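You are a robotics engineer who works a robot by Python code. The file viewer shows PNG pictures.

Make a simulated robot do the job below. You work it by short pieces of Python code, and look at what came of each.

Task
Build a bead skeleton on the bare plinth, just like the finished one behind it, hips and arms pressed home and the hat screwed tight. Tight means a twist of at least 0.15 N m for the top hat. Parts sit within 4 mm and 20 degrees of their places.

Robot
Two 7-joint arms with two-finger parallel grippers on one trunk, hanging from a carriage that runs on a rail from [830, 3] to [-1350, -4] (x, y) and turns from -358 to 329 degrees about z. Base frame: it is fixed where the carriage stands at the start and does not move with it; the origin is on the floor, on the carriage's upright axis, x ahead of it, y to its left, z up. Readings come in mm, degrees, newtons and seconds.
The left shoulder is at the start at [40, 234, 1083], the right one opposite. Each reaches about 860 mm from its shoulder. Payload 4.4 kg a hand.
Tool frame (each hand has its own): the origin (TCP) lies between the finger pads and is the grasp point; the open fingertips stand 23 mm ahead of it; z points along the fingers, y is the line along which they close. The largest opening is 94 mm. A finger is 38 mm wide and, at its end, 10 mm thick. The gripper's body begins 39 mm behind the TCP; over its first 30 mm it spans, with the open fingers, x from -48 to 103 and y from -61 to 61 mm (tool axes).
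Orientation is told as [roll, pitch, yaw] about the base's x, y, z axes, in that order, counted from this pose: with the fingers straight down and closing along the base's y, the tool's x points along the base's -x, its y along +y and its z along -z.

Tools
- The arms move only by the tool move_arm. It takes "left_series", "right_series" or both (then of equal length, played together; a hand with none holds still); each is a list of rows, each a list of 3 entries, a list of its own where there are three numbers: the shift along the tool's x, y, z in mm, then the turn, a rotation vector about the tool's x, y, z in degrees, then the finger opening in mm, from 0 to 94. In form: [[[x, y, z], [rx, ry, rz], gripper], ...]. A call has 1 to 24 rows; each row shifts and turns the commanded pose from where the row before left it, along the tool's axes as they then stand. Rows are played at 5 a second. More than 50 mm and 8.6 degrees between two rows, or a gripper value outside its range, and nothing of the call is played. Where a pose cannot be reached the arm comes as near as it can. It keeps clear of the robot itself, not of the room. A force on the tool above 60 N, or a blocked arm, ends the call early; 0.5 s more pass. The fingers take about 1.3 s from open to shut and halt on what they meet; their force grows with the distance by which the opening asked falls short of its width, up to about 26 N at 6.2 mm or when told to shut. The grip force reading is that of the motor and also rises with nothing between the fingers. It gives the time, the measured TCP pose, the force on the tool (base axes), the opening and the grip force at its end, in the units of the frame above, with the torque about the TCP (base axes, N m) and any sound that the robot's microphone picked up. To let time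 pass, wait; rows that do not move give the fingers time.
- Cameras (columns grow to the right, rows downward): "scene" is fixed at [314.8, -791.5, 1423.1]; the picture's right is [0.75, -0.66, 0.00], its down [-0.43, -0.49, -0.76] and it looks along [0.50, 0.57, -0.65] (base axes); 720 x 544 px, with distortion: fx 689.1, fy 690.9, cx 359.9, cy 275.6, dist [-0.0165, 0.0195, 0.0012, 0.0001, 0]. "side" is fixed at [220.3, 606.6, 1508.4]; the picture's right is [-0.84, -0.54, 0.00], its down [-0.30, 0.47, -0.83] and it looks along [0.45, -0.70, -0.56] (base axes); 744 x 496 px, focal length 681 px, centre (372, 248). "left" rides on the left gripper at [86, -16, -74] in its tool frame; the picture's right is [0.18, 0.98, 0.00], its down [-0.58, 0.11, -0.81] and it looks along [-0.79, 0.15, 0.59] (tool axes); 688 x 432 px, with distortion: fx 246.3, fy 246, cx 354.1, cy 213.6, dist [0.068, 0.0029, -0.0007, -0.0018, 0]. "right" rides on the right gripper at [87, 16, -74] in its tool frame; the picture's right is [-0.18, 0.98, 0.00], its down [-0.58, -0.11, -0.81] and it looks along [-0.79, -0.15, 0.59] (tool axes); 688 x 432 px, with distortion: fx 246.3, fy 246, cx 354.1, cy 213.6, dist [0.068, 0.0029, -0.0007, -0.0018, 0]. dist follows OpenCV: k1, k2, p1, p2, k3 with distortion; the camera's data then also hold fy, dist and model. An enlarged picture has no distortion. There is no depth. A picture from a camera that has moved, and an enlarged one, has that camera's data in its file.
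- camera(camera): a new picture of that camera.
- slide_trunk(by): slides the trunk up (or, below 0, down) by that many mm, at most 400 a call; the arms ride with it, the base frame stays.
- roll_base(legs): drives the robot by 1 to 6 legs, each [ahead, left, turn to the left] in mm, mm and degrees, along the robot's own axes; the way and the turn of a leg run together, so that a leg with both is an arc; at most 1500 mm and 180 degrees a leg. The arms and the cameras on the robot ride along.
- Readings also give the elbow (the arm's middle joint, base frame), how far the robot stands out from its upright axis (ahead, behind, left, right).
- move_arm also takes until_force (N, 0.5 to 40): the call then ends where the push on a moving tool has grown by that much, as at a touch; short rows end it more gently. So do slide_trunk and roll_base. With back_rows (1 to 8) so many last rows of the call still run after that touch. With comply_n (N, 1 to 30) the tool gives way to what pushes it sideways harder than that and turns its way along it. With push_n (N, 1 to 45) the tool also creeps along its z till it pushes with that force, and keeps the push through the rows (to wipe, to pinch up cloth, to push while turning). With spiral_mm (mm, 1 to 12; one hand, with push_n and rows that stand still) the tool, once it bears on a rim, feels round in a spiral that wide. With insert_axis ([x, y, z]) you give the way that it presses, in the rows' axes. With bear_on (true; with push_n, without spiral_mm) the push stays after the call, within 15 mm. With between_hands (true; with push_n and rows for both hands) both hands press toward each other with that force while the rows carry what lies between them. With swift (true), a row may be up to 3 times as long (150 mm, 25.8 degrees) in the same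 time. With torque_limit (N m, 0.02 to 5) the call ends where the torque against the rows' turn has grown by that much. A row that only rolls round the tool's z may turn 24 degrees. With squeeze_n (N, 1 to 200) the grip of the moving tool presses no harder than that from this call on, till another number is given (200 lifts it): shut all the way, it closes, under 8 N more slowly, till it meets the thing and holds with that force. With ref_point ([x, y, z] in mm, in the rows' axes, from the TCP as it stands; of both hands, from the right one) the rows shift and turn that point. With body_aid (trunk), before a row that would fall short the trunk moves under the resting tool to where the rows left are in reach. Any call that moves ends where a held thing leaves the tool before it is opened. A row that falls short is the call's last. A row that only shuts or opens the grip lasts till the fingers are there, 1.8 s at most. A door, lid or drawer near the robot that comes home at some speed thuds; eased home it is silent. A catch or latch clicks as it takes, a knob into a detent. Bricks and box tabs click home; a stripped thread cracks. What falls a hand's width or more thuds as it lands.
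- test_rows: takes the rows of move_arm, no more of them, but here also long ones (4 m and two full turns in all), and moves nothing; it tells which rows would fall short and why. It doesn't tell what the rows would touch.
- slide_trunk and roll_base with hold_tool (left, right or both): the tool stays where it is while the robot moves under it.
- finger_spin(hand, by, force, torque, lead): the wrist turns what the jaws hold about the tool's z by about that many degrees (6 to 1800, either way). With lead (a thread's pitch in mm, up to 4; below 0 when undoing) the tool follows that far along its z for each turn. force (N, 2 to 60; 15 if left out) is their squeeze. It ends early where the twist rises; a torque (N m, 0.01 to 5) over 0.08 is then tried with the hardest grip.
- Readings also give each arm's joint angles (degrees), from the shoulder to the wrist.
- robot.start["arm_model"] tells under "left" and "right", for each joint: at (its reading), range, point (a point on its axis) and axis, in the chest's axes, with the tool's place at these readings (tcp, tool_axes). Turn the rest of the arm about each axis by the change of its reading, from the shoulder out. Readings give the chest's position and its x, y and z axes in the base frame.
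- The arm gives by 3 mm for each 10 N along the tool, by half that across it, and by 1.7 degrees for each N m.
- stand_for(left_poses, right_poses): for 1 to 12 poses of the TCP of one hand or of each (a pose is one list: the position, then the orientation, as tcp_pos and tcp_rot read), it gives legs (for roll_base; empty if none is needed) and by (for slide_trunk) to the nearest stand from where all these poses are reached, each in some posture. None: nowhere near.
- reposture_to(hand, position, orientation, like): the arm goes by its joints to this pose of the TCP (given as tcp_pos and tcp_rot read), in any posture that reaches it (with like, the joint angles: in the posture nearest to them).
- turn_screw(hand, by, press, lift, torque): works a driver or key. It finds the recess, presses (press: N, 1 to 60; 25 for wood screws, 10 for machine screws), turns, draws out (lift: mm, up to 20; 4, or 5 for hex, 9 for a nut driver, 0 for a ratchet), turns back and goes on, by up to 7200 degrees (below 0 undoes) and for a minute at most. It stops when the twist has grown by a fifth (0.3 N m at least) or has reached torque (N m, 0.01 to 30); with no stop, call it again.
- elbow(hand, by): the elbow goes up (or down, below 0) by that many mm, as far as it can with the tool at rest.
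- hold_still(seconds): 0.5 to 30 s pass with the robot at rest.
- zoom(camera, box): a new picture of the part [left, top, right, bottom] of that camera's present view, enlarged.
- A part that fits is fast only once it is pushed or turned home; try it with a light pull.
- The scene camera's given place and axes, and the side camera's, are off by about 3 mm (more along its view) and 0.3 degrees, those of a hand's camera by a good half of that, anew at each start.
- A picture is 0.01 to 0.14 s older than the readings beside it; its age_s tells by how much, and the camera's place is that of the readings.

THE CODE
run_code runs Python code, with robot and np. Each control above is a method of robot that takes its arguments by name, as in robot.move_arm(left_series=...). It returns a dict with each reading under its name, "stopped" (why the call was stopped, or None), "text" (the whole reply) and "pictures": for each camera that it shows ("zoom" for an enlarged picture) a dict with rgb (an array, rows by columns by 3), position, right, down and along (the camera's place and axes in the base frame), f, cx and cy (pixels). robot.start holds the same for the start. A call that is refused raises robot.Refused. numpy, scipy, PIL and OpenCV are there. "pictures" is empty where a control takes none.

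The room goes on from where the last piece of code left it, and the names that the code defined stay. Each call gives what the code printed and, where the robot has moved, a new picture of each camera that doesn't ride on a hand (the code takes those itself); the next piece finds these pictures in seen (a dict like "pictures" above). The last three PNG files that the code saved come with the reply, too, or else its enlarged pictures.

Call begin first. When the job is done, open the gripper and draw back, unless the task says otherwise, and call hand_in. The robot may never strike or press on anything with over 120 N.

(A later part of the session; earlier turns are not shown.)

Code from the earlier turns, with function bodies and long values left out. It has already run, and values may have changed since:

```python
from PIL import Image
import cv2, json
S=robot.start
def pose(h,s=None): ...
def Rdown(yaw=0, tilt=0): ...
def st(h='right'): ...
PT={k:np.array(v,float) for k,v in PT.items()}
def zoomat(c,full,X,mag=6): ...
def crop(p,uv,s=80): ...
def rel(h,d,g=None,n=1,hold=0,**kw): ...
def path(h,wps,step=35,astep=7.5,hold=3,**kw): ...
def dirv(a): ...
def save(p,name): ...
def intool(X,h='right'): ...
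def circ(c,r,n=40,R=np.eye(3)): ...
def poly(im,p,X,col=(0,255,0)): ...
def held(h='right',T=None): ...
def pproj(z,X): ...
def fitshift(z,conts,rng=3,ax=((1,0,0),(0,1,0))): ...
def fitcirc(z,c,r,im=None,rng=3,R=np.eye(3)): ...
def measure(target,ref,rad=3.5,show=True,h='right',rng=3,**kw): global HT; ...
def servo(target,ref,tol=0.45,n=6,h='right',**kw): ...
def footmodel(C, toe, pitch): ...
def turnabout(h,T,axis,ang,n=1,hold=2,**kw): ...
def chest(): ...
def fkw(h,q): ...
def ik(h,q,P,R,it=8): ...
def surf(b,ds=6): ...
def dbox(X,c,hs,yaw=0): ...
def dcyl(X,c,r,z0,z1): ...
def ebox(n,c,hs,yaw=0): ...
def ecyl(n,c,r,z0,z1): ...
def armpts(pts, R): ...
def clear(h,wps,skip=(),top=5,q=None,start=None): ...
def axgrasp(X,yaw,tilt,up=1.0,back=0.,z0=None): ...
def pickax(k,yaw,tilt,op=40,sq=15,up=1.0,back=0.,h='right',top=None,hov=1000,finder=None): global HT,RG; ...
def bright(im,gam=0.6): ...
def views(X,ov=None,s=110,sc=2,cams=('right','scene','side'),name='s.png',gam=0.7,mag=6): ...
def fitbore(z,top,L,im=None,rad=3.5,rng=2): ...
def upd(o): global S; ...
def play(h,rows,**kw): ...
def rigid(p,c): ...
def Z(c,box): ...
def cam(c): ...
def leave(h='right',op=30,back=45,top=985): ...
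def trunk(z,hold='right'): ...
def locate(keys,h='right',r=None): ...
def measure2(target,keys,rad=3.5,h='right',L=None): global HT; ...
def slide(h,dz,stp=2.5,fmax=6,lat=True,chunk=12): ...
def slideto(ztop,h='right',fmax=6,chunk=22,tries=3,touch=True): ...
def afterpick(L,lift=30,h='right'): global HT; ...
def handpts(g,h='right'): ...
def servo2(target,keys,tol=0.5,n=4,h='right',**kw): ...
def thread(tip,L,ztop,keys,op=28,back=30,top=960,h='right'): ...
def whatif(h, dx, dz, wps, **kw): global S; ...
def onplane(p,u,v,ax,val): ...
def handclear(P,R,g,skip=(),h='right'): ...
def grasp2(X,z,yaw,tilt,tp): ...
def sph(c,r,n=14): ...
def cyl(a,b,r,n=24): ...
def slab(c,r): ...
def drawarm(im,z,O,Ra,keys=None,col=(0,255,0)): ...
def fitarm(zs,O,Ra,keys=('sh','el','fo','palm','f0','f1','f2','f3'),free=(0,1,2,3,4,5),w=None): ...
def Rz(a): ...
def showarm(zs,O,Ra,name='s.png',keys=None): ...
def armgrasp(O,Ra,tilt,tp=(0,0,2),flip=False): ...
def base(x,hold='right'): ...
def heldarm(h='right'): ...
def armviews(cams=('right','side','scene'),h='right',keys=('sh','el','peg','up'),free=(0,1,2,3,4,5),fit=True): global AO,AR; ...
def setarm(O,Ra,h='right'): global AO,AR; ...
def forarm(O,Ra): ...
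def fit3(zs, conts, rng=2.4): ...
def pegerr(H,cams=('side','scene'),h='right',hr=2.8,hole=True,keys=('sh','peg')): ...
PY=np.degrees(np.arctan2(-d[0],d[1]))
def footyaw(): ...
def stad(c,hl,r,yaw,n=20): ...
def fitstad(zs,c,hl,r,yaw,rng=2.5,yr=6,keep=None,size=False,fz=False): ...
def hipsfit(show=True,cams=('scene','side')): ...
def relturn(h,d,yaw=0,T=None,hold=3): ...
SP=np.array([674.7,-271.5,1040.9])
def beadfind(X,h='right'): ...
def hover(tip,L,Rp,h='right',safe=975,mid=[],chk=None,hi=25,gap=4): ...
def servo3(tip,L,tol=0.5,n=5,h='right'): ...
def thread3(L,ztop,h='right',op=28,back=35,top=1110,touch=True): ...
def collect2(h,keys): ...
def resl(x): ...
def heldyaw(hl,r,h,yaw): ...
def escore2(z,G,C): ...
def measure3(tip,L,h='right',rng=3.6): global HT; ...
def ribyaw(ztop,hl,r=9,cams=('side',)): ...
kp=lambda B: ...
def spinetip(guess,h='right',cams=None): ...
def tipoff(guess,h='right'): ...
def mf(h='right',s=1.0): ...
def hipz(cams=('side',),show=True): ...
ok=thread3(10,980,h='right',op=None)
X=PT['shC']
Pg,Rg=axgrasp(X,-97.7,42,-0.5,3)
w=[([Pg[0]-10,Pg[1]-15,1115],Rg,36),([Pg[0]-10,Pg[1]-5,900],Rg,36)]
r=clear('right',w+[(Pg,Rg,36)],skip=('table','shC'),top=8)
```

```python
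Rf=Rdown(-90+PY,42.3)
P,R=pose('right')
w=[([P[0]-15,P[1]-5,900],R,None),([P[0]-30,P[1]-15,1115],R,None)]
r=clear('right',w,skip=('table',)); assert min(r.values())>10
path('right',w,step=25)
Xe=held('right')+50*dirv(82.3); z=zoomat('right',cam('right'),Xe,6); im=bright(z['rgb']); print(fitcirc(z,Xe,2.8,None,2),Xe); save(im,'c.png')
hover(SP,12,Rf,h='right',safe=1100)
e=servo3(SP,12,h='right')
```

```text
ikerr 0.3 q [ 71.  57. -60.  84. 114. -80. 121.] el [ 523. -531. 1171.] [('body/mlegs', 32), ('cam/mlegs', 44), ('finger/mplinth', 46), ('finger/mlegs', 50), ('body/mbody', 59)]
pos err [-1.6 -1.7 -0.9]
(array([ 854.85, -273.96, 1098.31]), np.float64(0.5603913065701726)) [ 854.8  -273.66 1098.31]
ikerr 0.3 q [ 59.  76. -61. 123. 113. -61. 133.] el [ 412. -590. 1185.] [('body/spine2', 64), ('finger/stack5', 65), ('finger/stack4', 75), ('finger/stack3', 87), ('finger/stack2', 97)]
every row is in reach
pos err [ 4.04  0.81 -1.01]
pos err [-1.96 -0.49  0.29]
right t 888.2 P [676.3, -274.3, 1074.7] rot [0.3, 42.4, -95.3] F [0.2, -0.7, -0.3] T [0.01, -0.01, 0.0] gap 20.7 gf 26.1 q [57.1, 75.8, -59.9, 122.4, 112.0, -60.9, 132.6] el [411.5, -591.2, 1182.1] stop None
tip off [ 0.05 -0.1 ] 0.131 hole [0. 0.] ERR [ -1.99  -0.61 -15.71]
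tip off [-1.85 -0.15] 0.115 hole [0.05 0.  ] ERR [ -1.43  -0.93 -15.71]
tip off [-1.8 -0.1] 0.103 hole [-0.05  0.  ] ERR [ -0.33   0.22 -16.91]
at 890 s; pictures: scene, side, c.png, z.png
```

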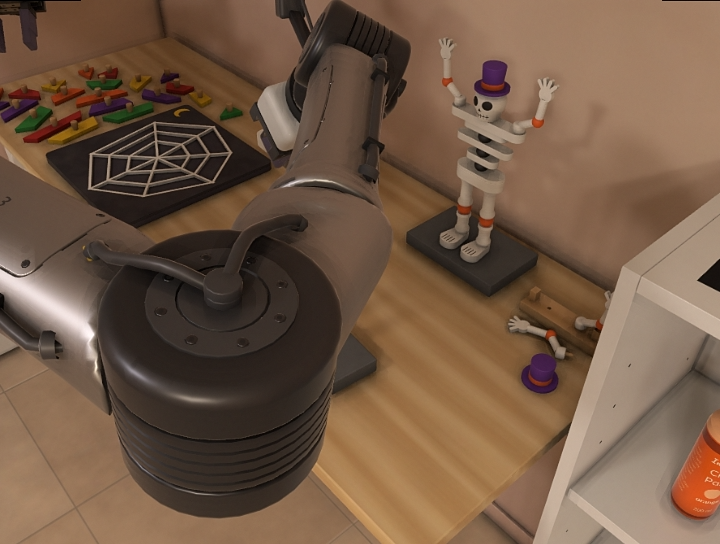

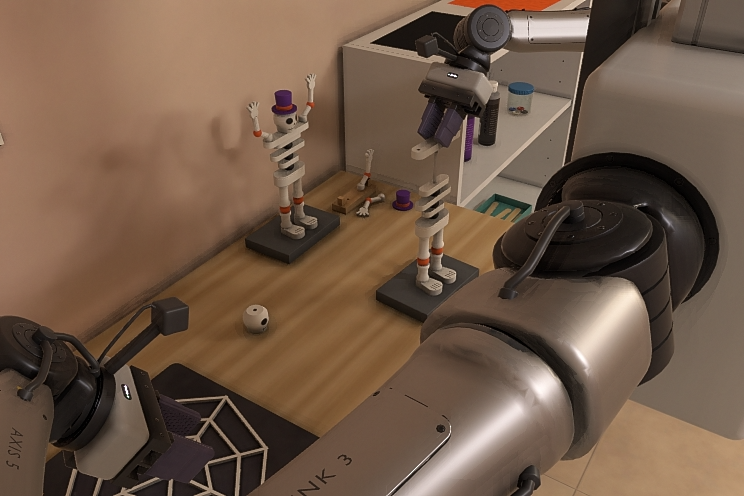

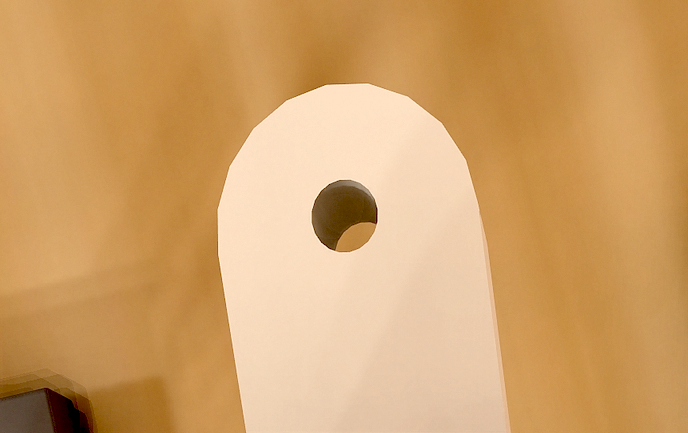

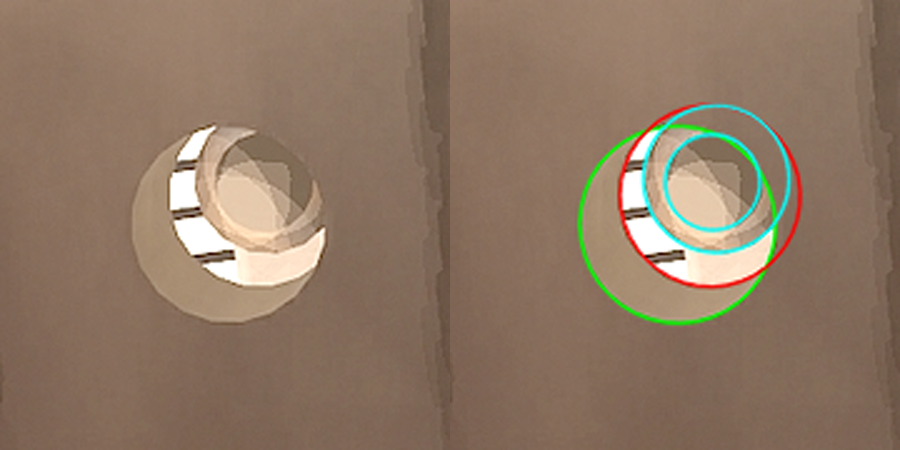

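```python
ok=thread3(12,992,h='right',op=None); st('right'); print(held('right')); hipz()
```

```text
tip off [-1.8 -0.1] 0.104 hole [0. 0.] ERR [ -0.33   0.22 -16.91]
STOPPED stopped in row 12 (right hand): 
[ 674.8 -271.8 1045. ] [-0.5 -0.2  0.2] [0.0, -0.02, 0.01] STOP
threaded False
right t 893.5 P [674.4, -275.1, 1062.6] rot [0.1, 42.4, -95.3] F [-0.5, -0.2, 0.2] T [0.0, -0.02, 0.01] gap 20.7 gf 26.0 q [55.7, 75.9, -60.4, 122.3, 111.4, -59.7, 131.7] el [412.2, -588.5, 1182.4] stop None
[ 674.79 -271.78 1045.01]
hips top [ 674.57 -271.72  913.85] 0.2941374494867566
at 893 s; pictures: scene, side, z.png, h.png
```

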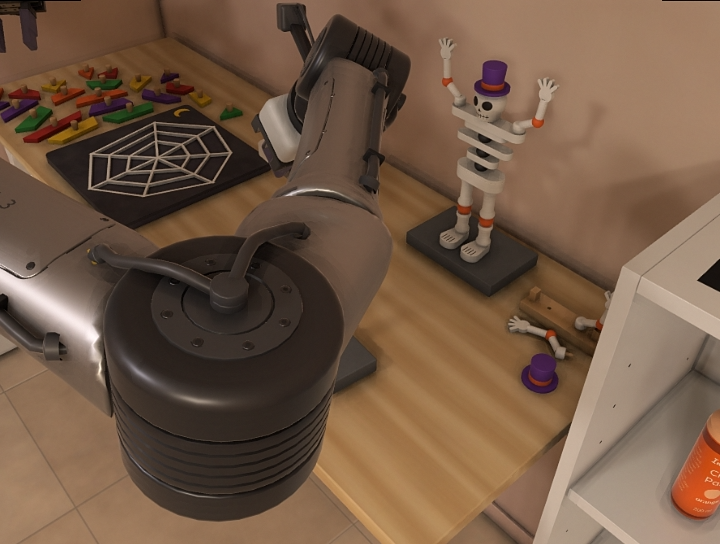

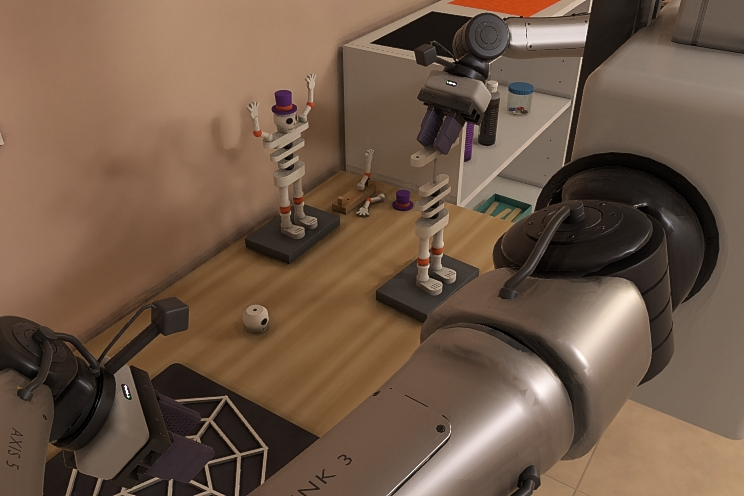

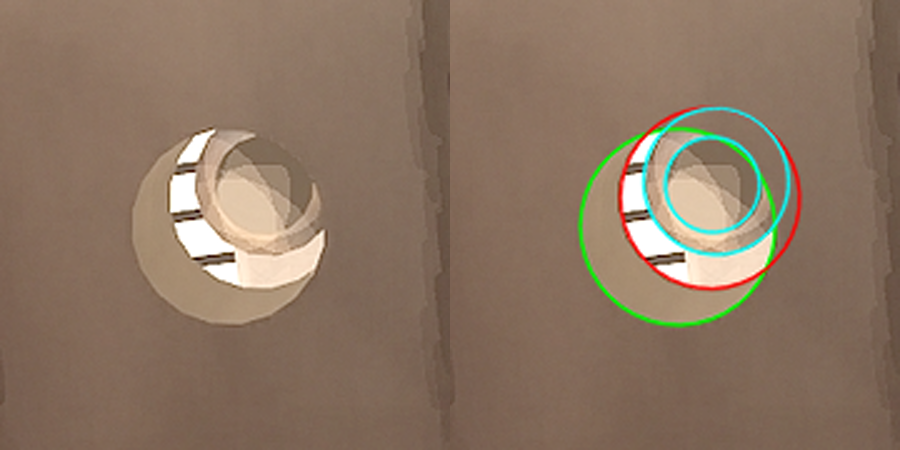

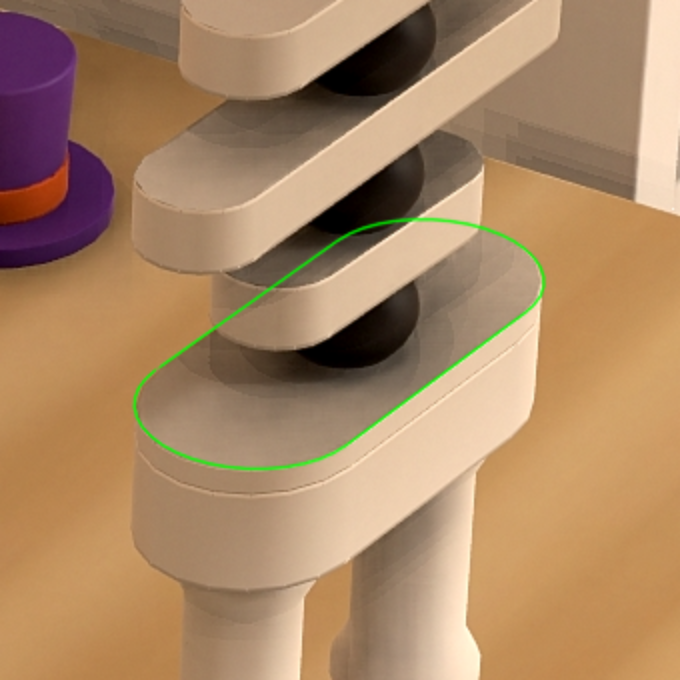

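```python
e=measure3(SP,12,'right')
if np.linalg.norm(e[:2])>0.35 and np.linalg.norm(e[:2])<1.5: rel('right',[.6*e[0],.6*e[1],0],hold=1)
ok=slideto(992,h='right',fmax=5); print(ok); st('right'); hipz()
```

```text
tip off [-0.15 -0.4 ] 0.089 hole [0.1  0.05] ERR [-0.34 -0.17 -3.61]
STOPPED stopped in row 2 (right hand): t
[ 674.9 -271.7 1045. ] [1.0, -0.2, -0.5] [0.0, 0.08, 0.02] STOP
STOPPED stopped in row 2 (right hand): t
[ 674.9 -271.9 1045. ] [0.1, 0.5, 0.7] [-0.01, -0.02, -0.02] STOP
STOPPED stopped in row 2 (right hand): t
[ 674.9 -272.  1045. ] [-0.8, 0.8, -0.7] [0.02, 0.0, -0.03] STOP
False
right t 898.4 P [674.4, -275.4, 1062.6] rot [0.1, 42.4, -95.3] F [-0.8, 0.8, -0.7] T [0.02, 0.0, -0.03] gap 20.7 gf 26.1 q [55.5, 75.9, -60.2, 122.3, 111.4, -59.8, 131.6] el [412.2, -588.5, 1182.4] stop None
hips top [ 674.57 -271.72  913.85] 0.2939625257797531
at 898 s; pictures: scene, side, z.png, h.png
```

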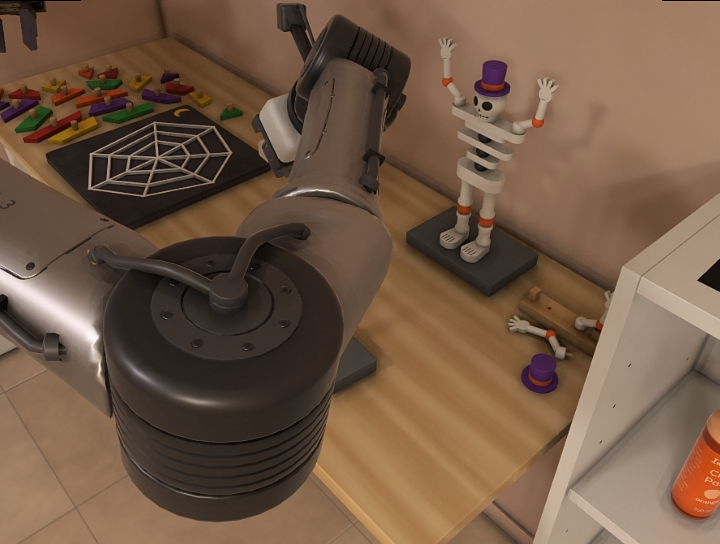

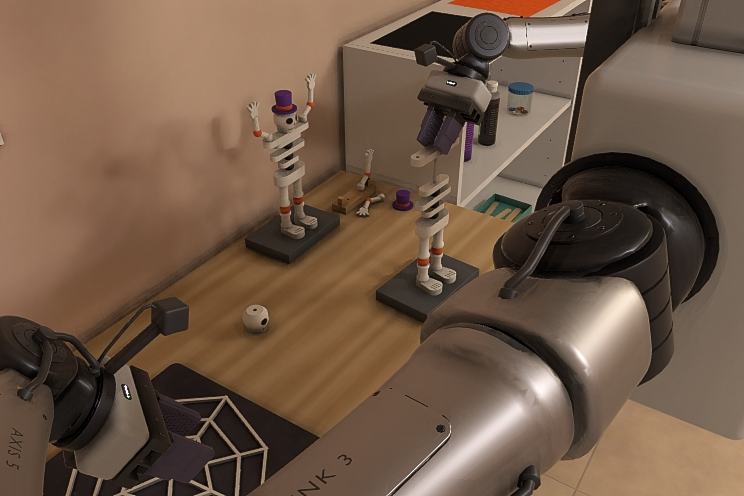

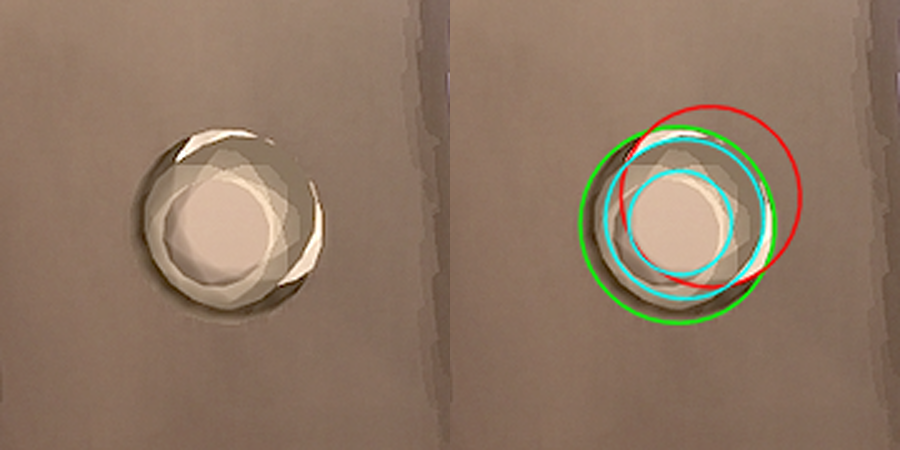

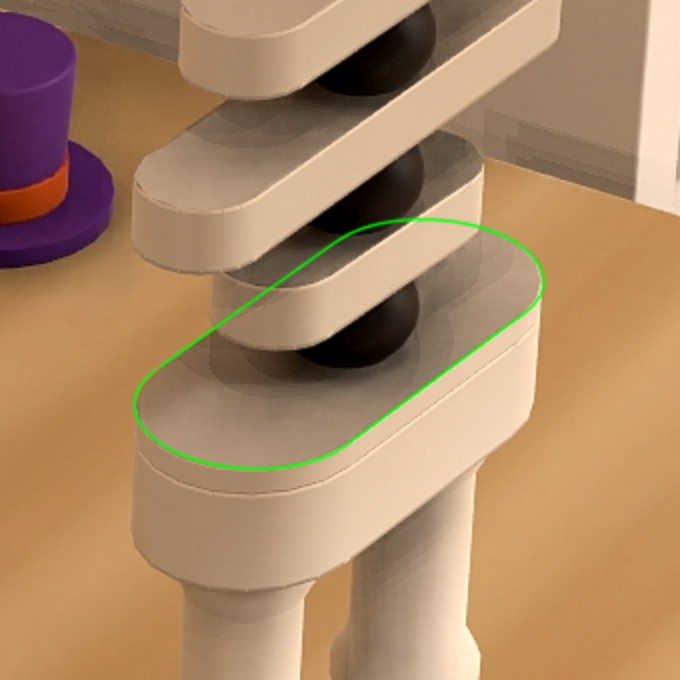

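```python
rel('right',[-0.6,-0.3,1.0],hold=3); mf(); e=measure3(SP,12,'right')
```

```text
right P [673.6, -276.4, 1063.0] meanF [-0.04, -0.11, -0.21] T [-0.01, 0.04, 0.01] gap 20.7 gf 26.4
tip off [-0.7  -0.95] 0.054 hole [0.4 0.3] ERR [-0.49  0.28 -4.01]
at 900 s; pictures: scene, side, z.png
```

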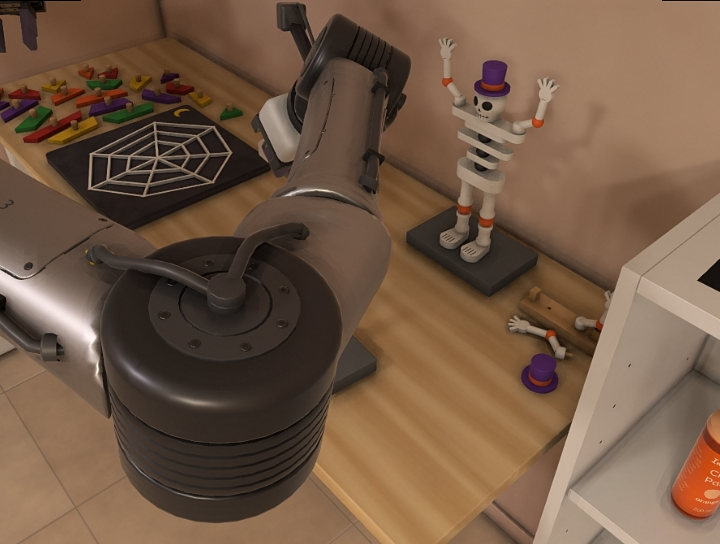

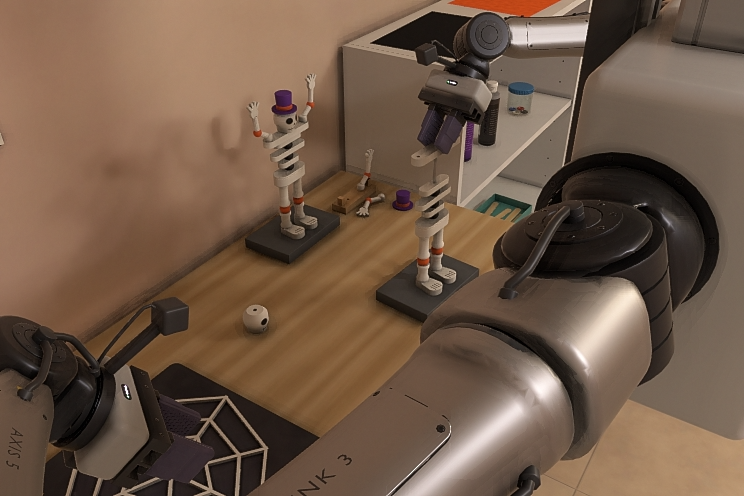

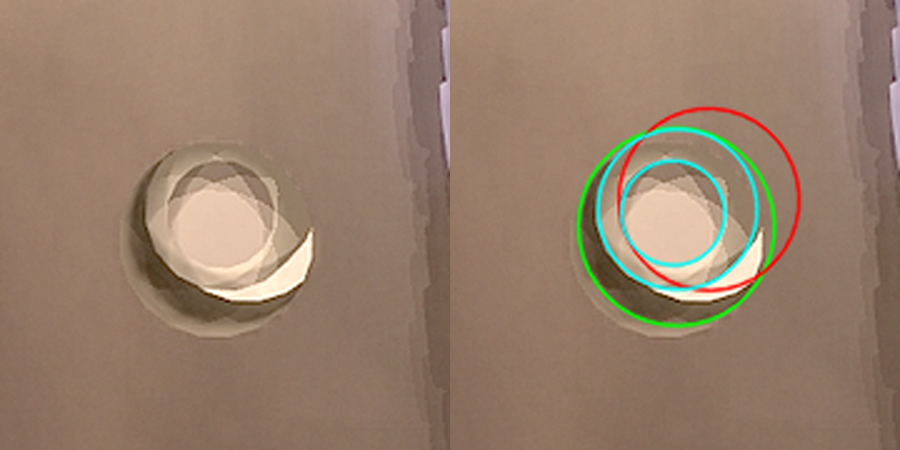

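```python
HT=intool(held('right')-[0.4,0.3,0],'right')
rel('right',[-0.1,0.45,0],hold=3)
def holeview(h='right',L=12,tipz=SP[2]):
    c=held(h); z=zoomat(h,cam(h),c,6); im=bright(z['rgb']); im0=im.copy(); poly(im,z,circ(c,3.5)); poly(im,z,circ([c[0],c[1],tipz],1.9),(0,255,255)); uv=pproj(z,c)
    save(np.hstack([cv2.resize(crop({'rgb':i},uv,70),None,fx=3,fy=3,interpolation=cv2.INTER_CUBIC) for i in(im0,im)]),'z.png')
holeview()
o=rel('right',[0,0,-8],n=8,until_force=5); mf(); print(held('right'))
```

```text
STOPPED stopped in row 4 (right hand): t
right P [673.3, -275.6, 1062.0] meanF [-0.12, 0.05, 0.11] T [-0.01, 0.01, 0.01] gap 20.7 gf 26.2
[ 673.79 -272.23 1044.41]
at 903 s; pictures: scene, side, z.png
```

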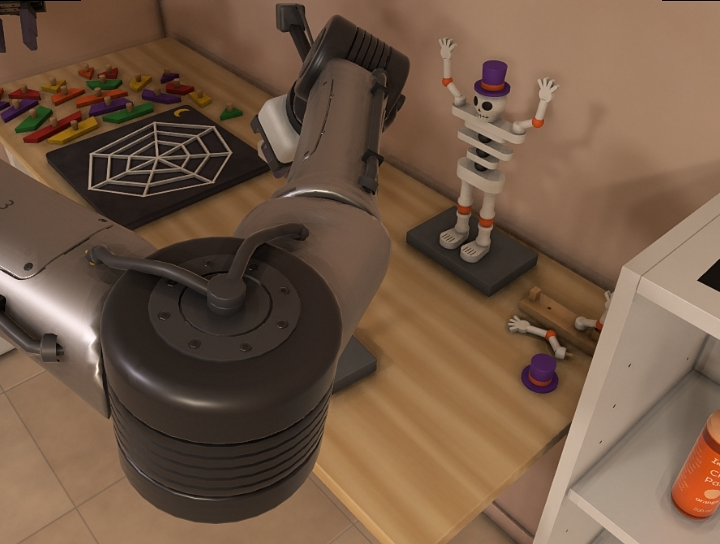

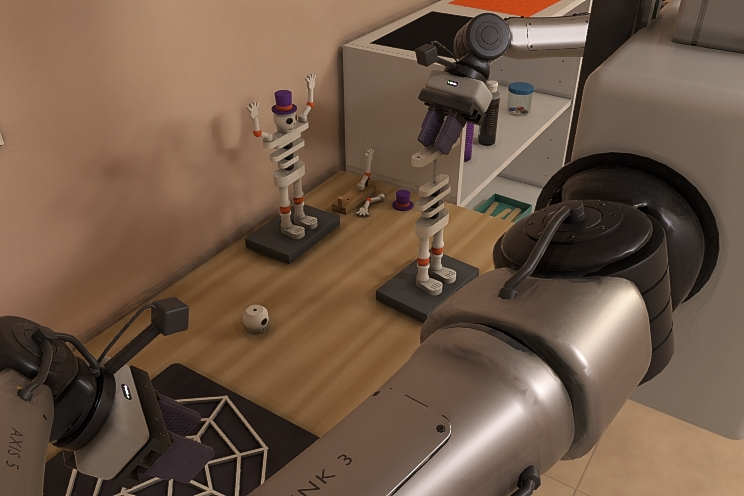

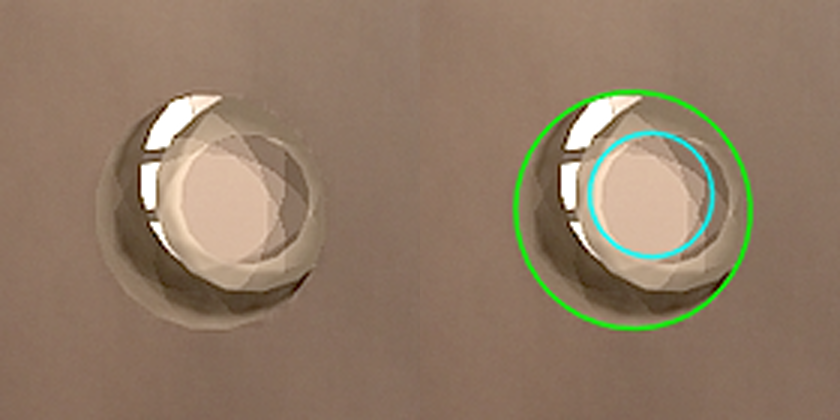

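```python
def holeerr(h='right',tipz=SP[2]):
    c=held(h); z=zoomat(h,cam(h),c,6); g=np.array([c[0],c[1],tipz]); im=bright(z['rgb']); im0=im.copy()
    d,s=fitshift(z,[(circ(g,1.9,41)[:-1],None,1),(circ(g-[0,0,1.5],2.95,61)[:-1],None,.5)],1.0)
    poly(im,z,circ(c,3.5)); poly(im,z,circ(g,1.9),(0,255,255)); poly(im,z,circ(g+d,1.9),(255,0,255)); uv=pproj(z,c)
    save(np.hstack([cv2.resize(crop({'rgb':i},uv,70),None,fx=3,fy=3,interpolation=cv2.INTER_CUBIC) for i in(im0,im)]),'z.png'); print('tip-hole',d,s); return d
d=holeerr()
```

```text
tip-hole [-0.55  0.45  0.  ] 0.48854400268204135
at 903 s; pictures: z.png
```

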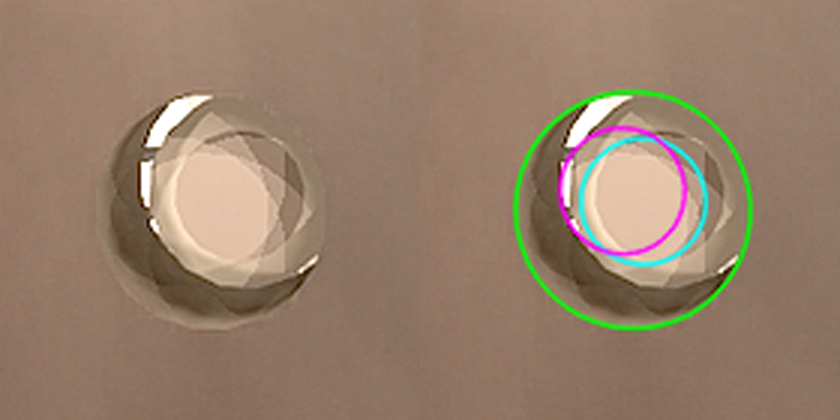

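```python
z0=held('right')[2]
rel('right',[0,0,-0.9],hold=2); F=mf(s=0.5)
for i in range(5):
    rel('right',[0.3,0.05,0],hold=2); F=mf(s=0.5); print(held('right'))
    if held('right')[2]<z0-0.6 and F[2]<1: break
holeview()
```

```text
right P [673.4, -275.7, 1062.0] meanF [-0.65, -0.02, 2.96] T [0.0, 0.04, 0.02] gap 20.7 gf 26.0
right P [672.3, -276.1, 1062.8] meanF [-0.33, -0.35, -0.32] T [0.03, 0.02, 0.01] gap 20.7 gf 25.5
[ 672.78 -272.76 1045.21]
right P [672.3, -276.1, 1062.9] meanF [-0.02, -0.68, -0.31] T [0.02, 0.02, -0.02] gap 20.7 gf 26.6
[ 672.78 -272.76 1045.31]
right P [672.3, -276.1, 1062.9] meanF [-0.37, -0.02, -0.18] T [-0.02, -0.03, -0.01] gap 20.7 gf 26.0
[ 672.78 -272.76 1045.31]
right P [673.7, -274.9, 1062.5] meanF [-0.47, -0.31, -0.04] T [-0.02, 0.02, 0.01] gap 20.7 gf 25.9
[ 674.18 -271.56 1044.91]
right P [673.8, -274.7, 1063.1] meanF [-1.63, -1.69, -1.63] T [-0.07, 0.03, -0.01] gap 20.7 gf 25.8
[ 674.26 -271.36 1045.51]
at 911 s; pictures: scene, side, z.png
```

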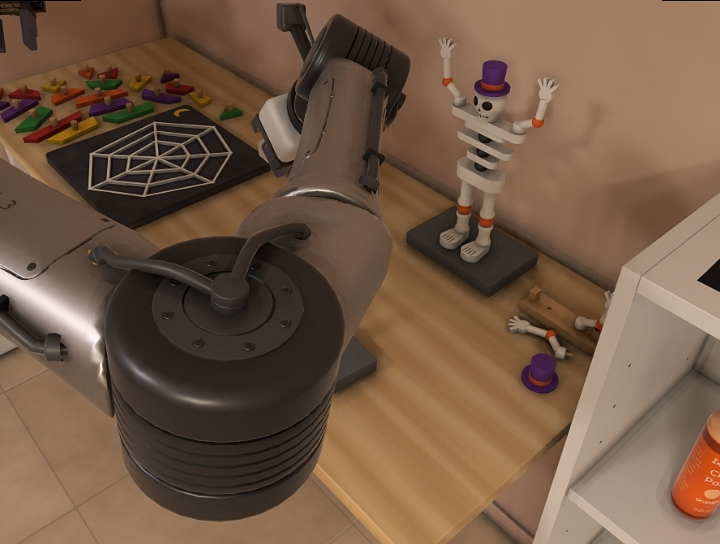

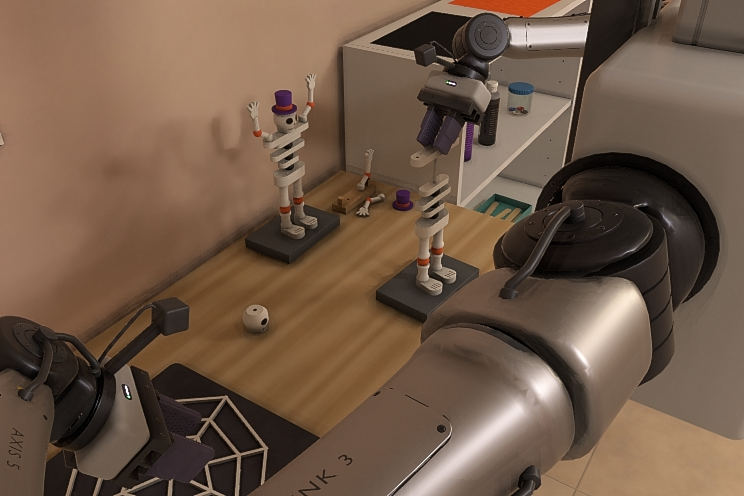

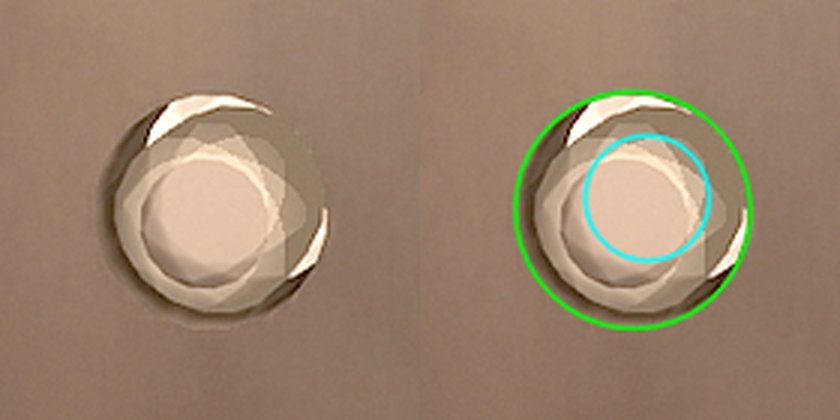

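```python
rel('right',[-0.5,-0.6,3.5],n=3,hold=2); mf(s=0.5); print(held('right')); holeview(); a=np.array(Image.open('z.png'))
o=rel('right',[0,0,-14],n=10,until_force=5); mf(s=0.5); print(held('right')); holeview(); b=np.array(Image.open('z.png')); save(np.vstack([a,b]),'z.png')
```

```text
right P [673.7, -274.7, 1065.8] meanF [-0.07, -0.16, -0.07] T [0.01, -0.02, -0.04] gap 20.7 gf 26.0
[ 674.19 -271.3  1048.22]
STOPPED stopped in row 5 (right hand): t
right P [674.1, -275.6, 1063.3] meanF [-0.39, -0.04, -0.08] T [-0.01, -0.02, 0.02] gap 20.7 gf 26.0
[ 674.59 -272.2  1045.72]
at 914 s; pictures: scene, side, z.png
```

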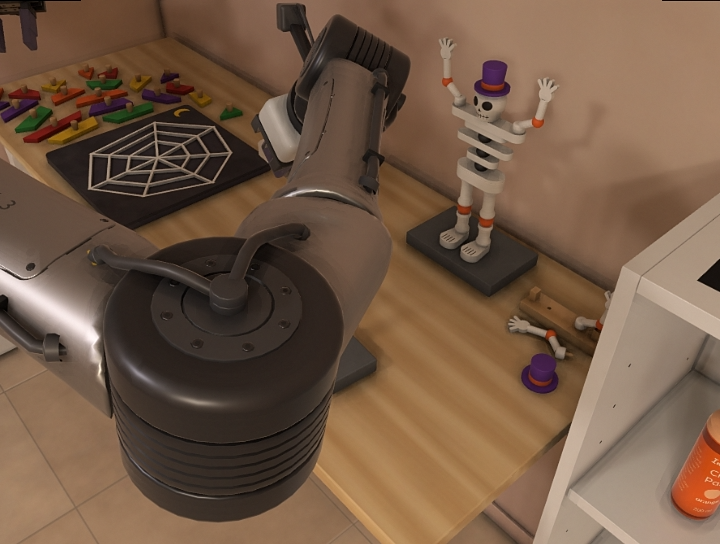

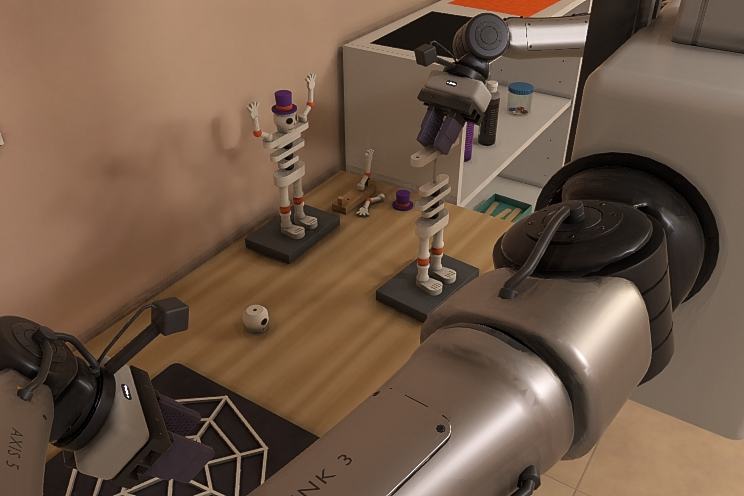

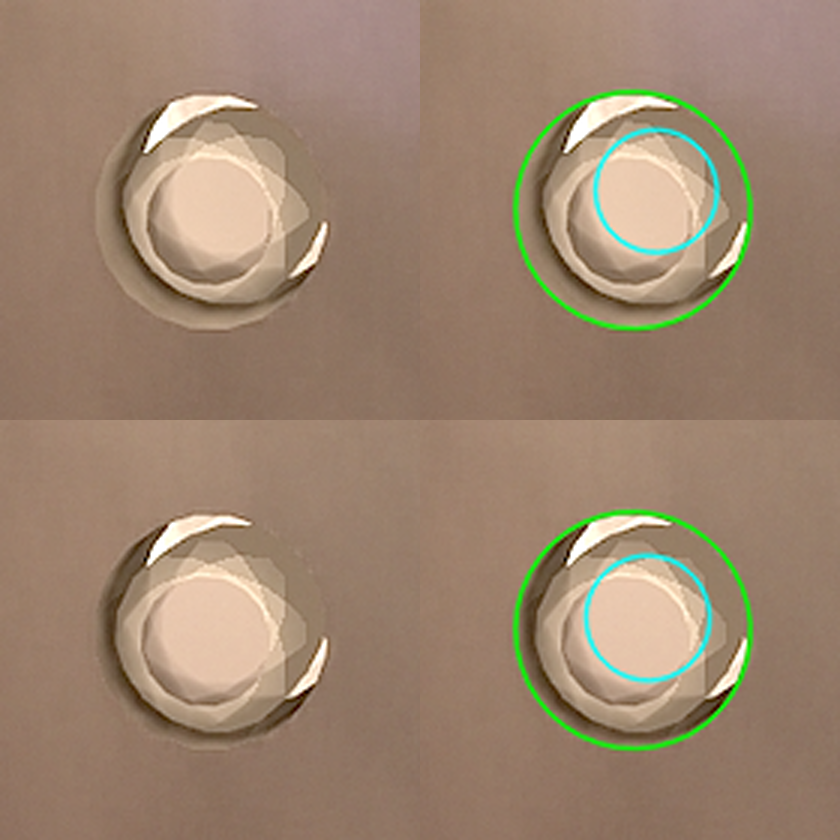

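```python
rel('right',[-0.4,-0.4,4],n=3,hold=1)
o=rel('right',[-0.3,-0.3,-2.5],n=2)
o=rel('right',[0,0,-12],n=10,until_force=5); mf(s=0.5); print(held('right')); holeview()
```

```text
STOPPED stopped in row 4 (right hand): t
right P [674.3, -276.6, 1062.9] meanF [-0.15, 0.44, 0.68] T [-0.01, 0.0, -0.02] gap 20.7 gf 26.2
[ 674.79 -273.2  1045.32]
at 918 s; pictures: scene, side, z.png
```

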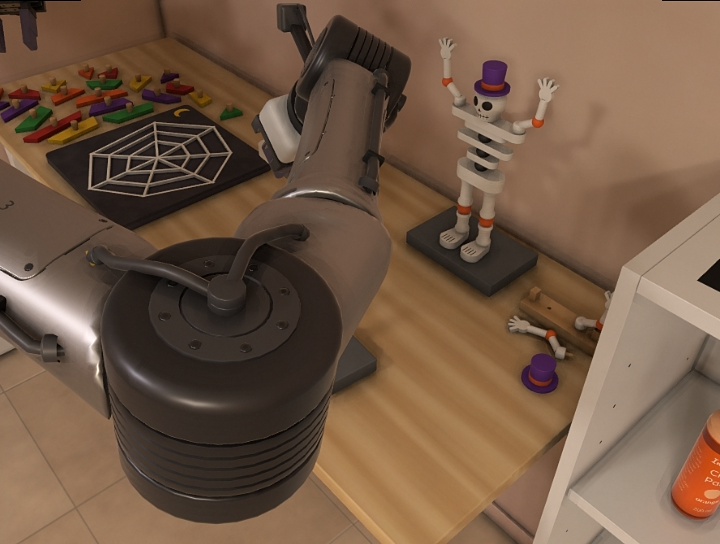

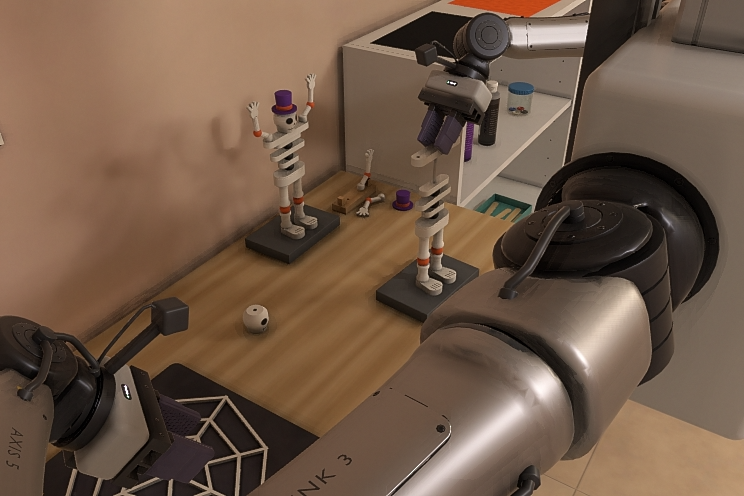

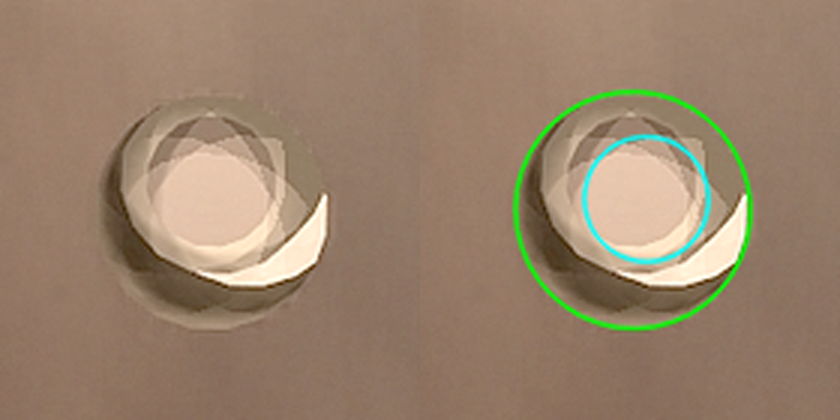

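```python
rel('right',[-0.5,0.3,4],n=3,hold=1)
o=rel('right',[-0.3,0.15,-2.5],n=2)
o=rel('right',[0,0,-12],n=10,until_force=5); mf(s=0.5); print(held('right')); holeview()
```

```text
STOPPED stopped in row 4 (right hand): t
right P [672.9, -275.2, 1062.7] meanF [0.16, 0.16, 0.08] T [0.05, 0.02, 0.01] gap 20.7 gf 25.7
[ 673.39 -271.8  1045.12]
at 921 s; pictures: scene, side, z.png
```

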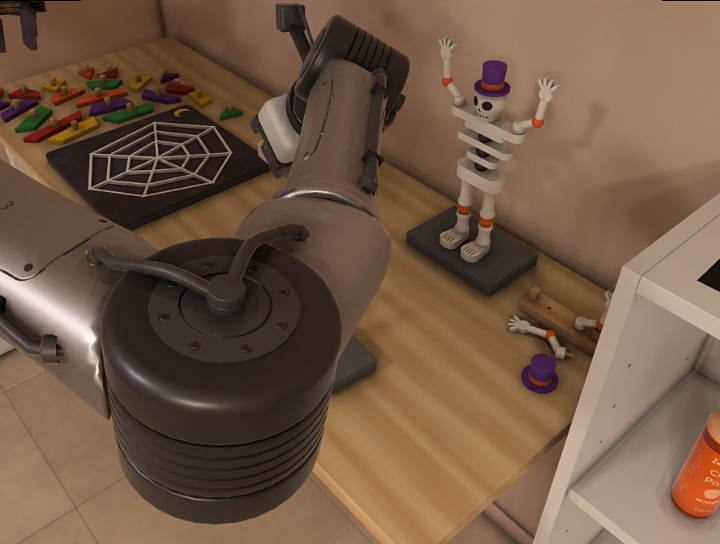

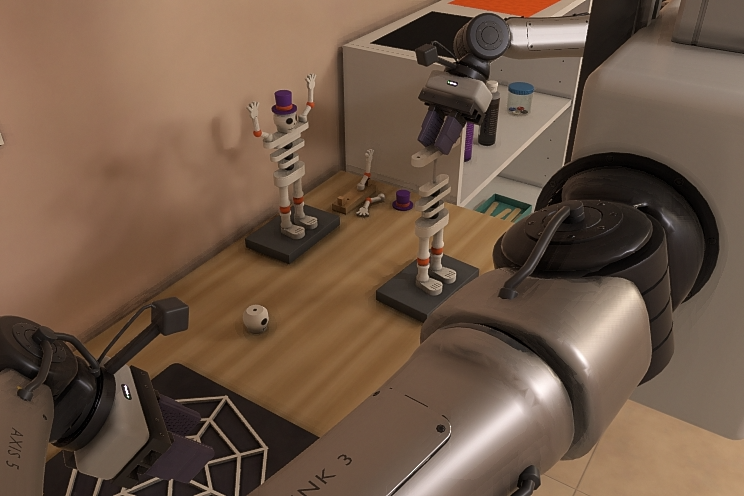

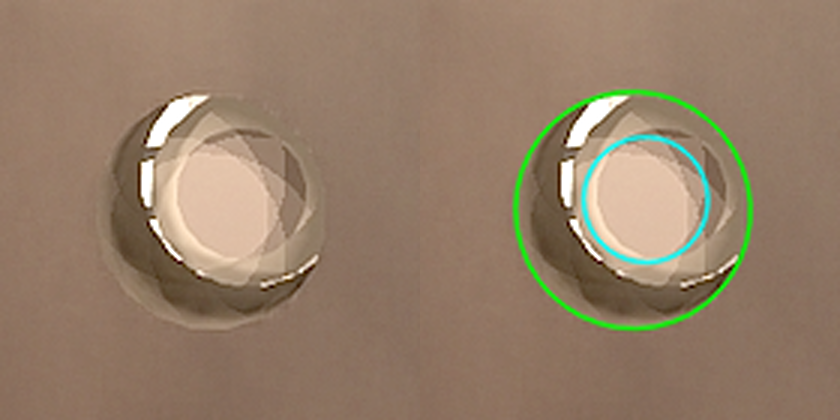

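```python
P,R=pose('right'); ax=(R.T@np.array([0,0,-1.])).tolist()
o=upd(robot.move_arm(right_series=[[[0,0,0],[0,0,0],0.0]]*3,push_n=4,spiral_mm=1,insert_axis=ax)); print(o['stopped']); mf(s=0.5); print(held('right')); hipz()
```

```text
>> the right tool went since the first touch: [0.1, 0.0, -49.6]
None
right P [672.5, -275.6, 1011.5] meanF [-0.03, -0.17, -0.31] T [-0.01, 0.02, 0.0] gap 20.7 gf 25.8
[ 672.99 -272.2   993.92]
hips top [ 674.62 -271.72  913.8 ] 0.2923127211335706
at 931 s; pictures: scene, side, h.png
```

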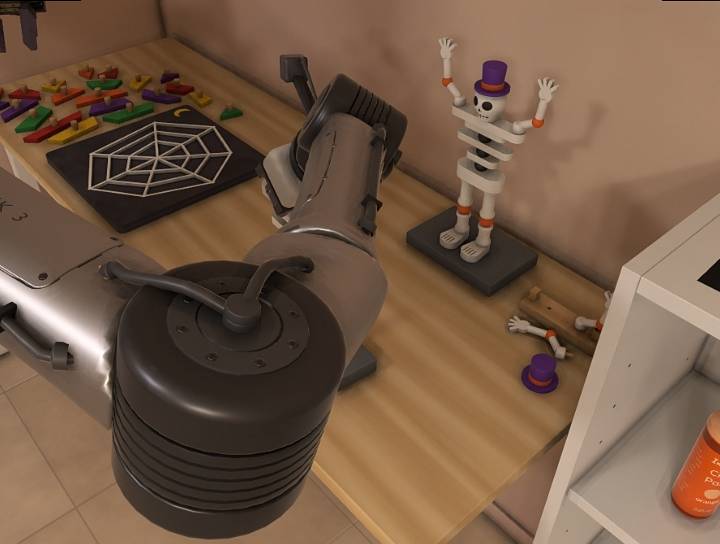

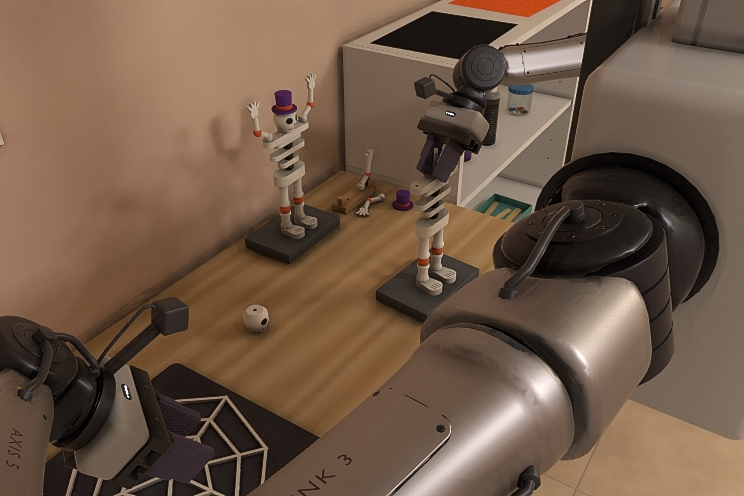

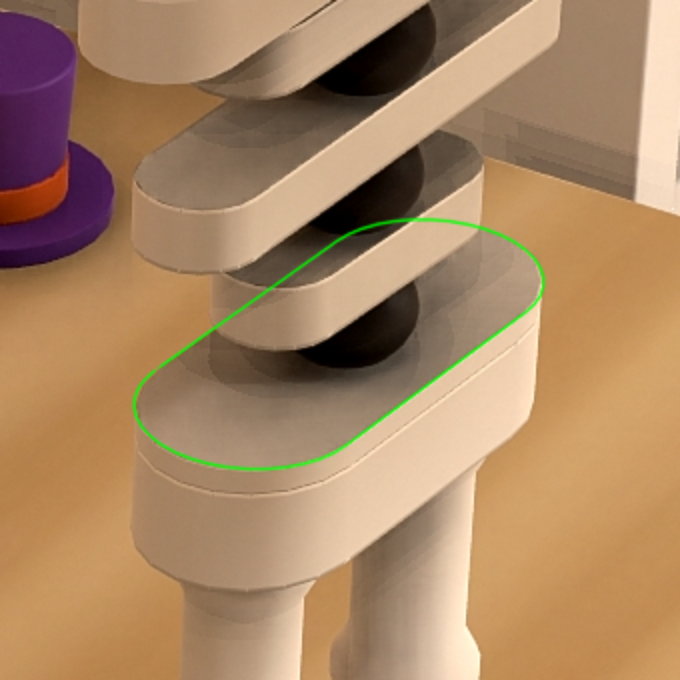

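```python
o=rel('right',[0,0,-5],n=5,until_force=3); mf(s=0.5); print(held('right'))
assert held('right')[2]<993.5
leave('right',op=36,back=40,top=1115); st('right')
hipz(); c_,y_=ribyaw(992,59.5,r=11)
ebox('stack6',[SP[0],SP[1],986],[11,60,6],PY)
```

```text
STOPPED stopped in row 5 (right hand): t
right P [673.4, -276.8, 1009.4] meanF [-0.18, 0.33, 0.66] T [0.0, 0.07, 0.03] gap 20.7 gf 25.3
[ 673.89 -273.4   991.82]
right t 936.2 P [670.9, -301.3, 1115.6] rot [0.1, 42.5, -95.3] F [-0.2, -0.2, 0.7] T [-0.06, -0.02, -0.02] gap 35.9 gf 0.0 q [57.8, 79.1, -54.1, 121.5, 117.8, -66.5, 131.2] el [393.3, -597.0, 1199.8] stop None
hips top [ 674.62 -271.72  913.8 ] 0.29277994249403577
centre off [-1.39  1.24  0.  ] yaw off -0.02990673156703494
at 936 s; pictures: scene, side, h.png, s.png
```

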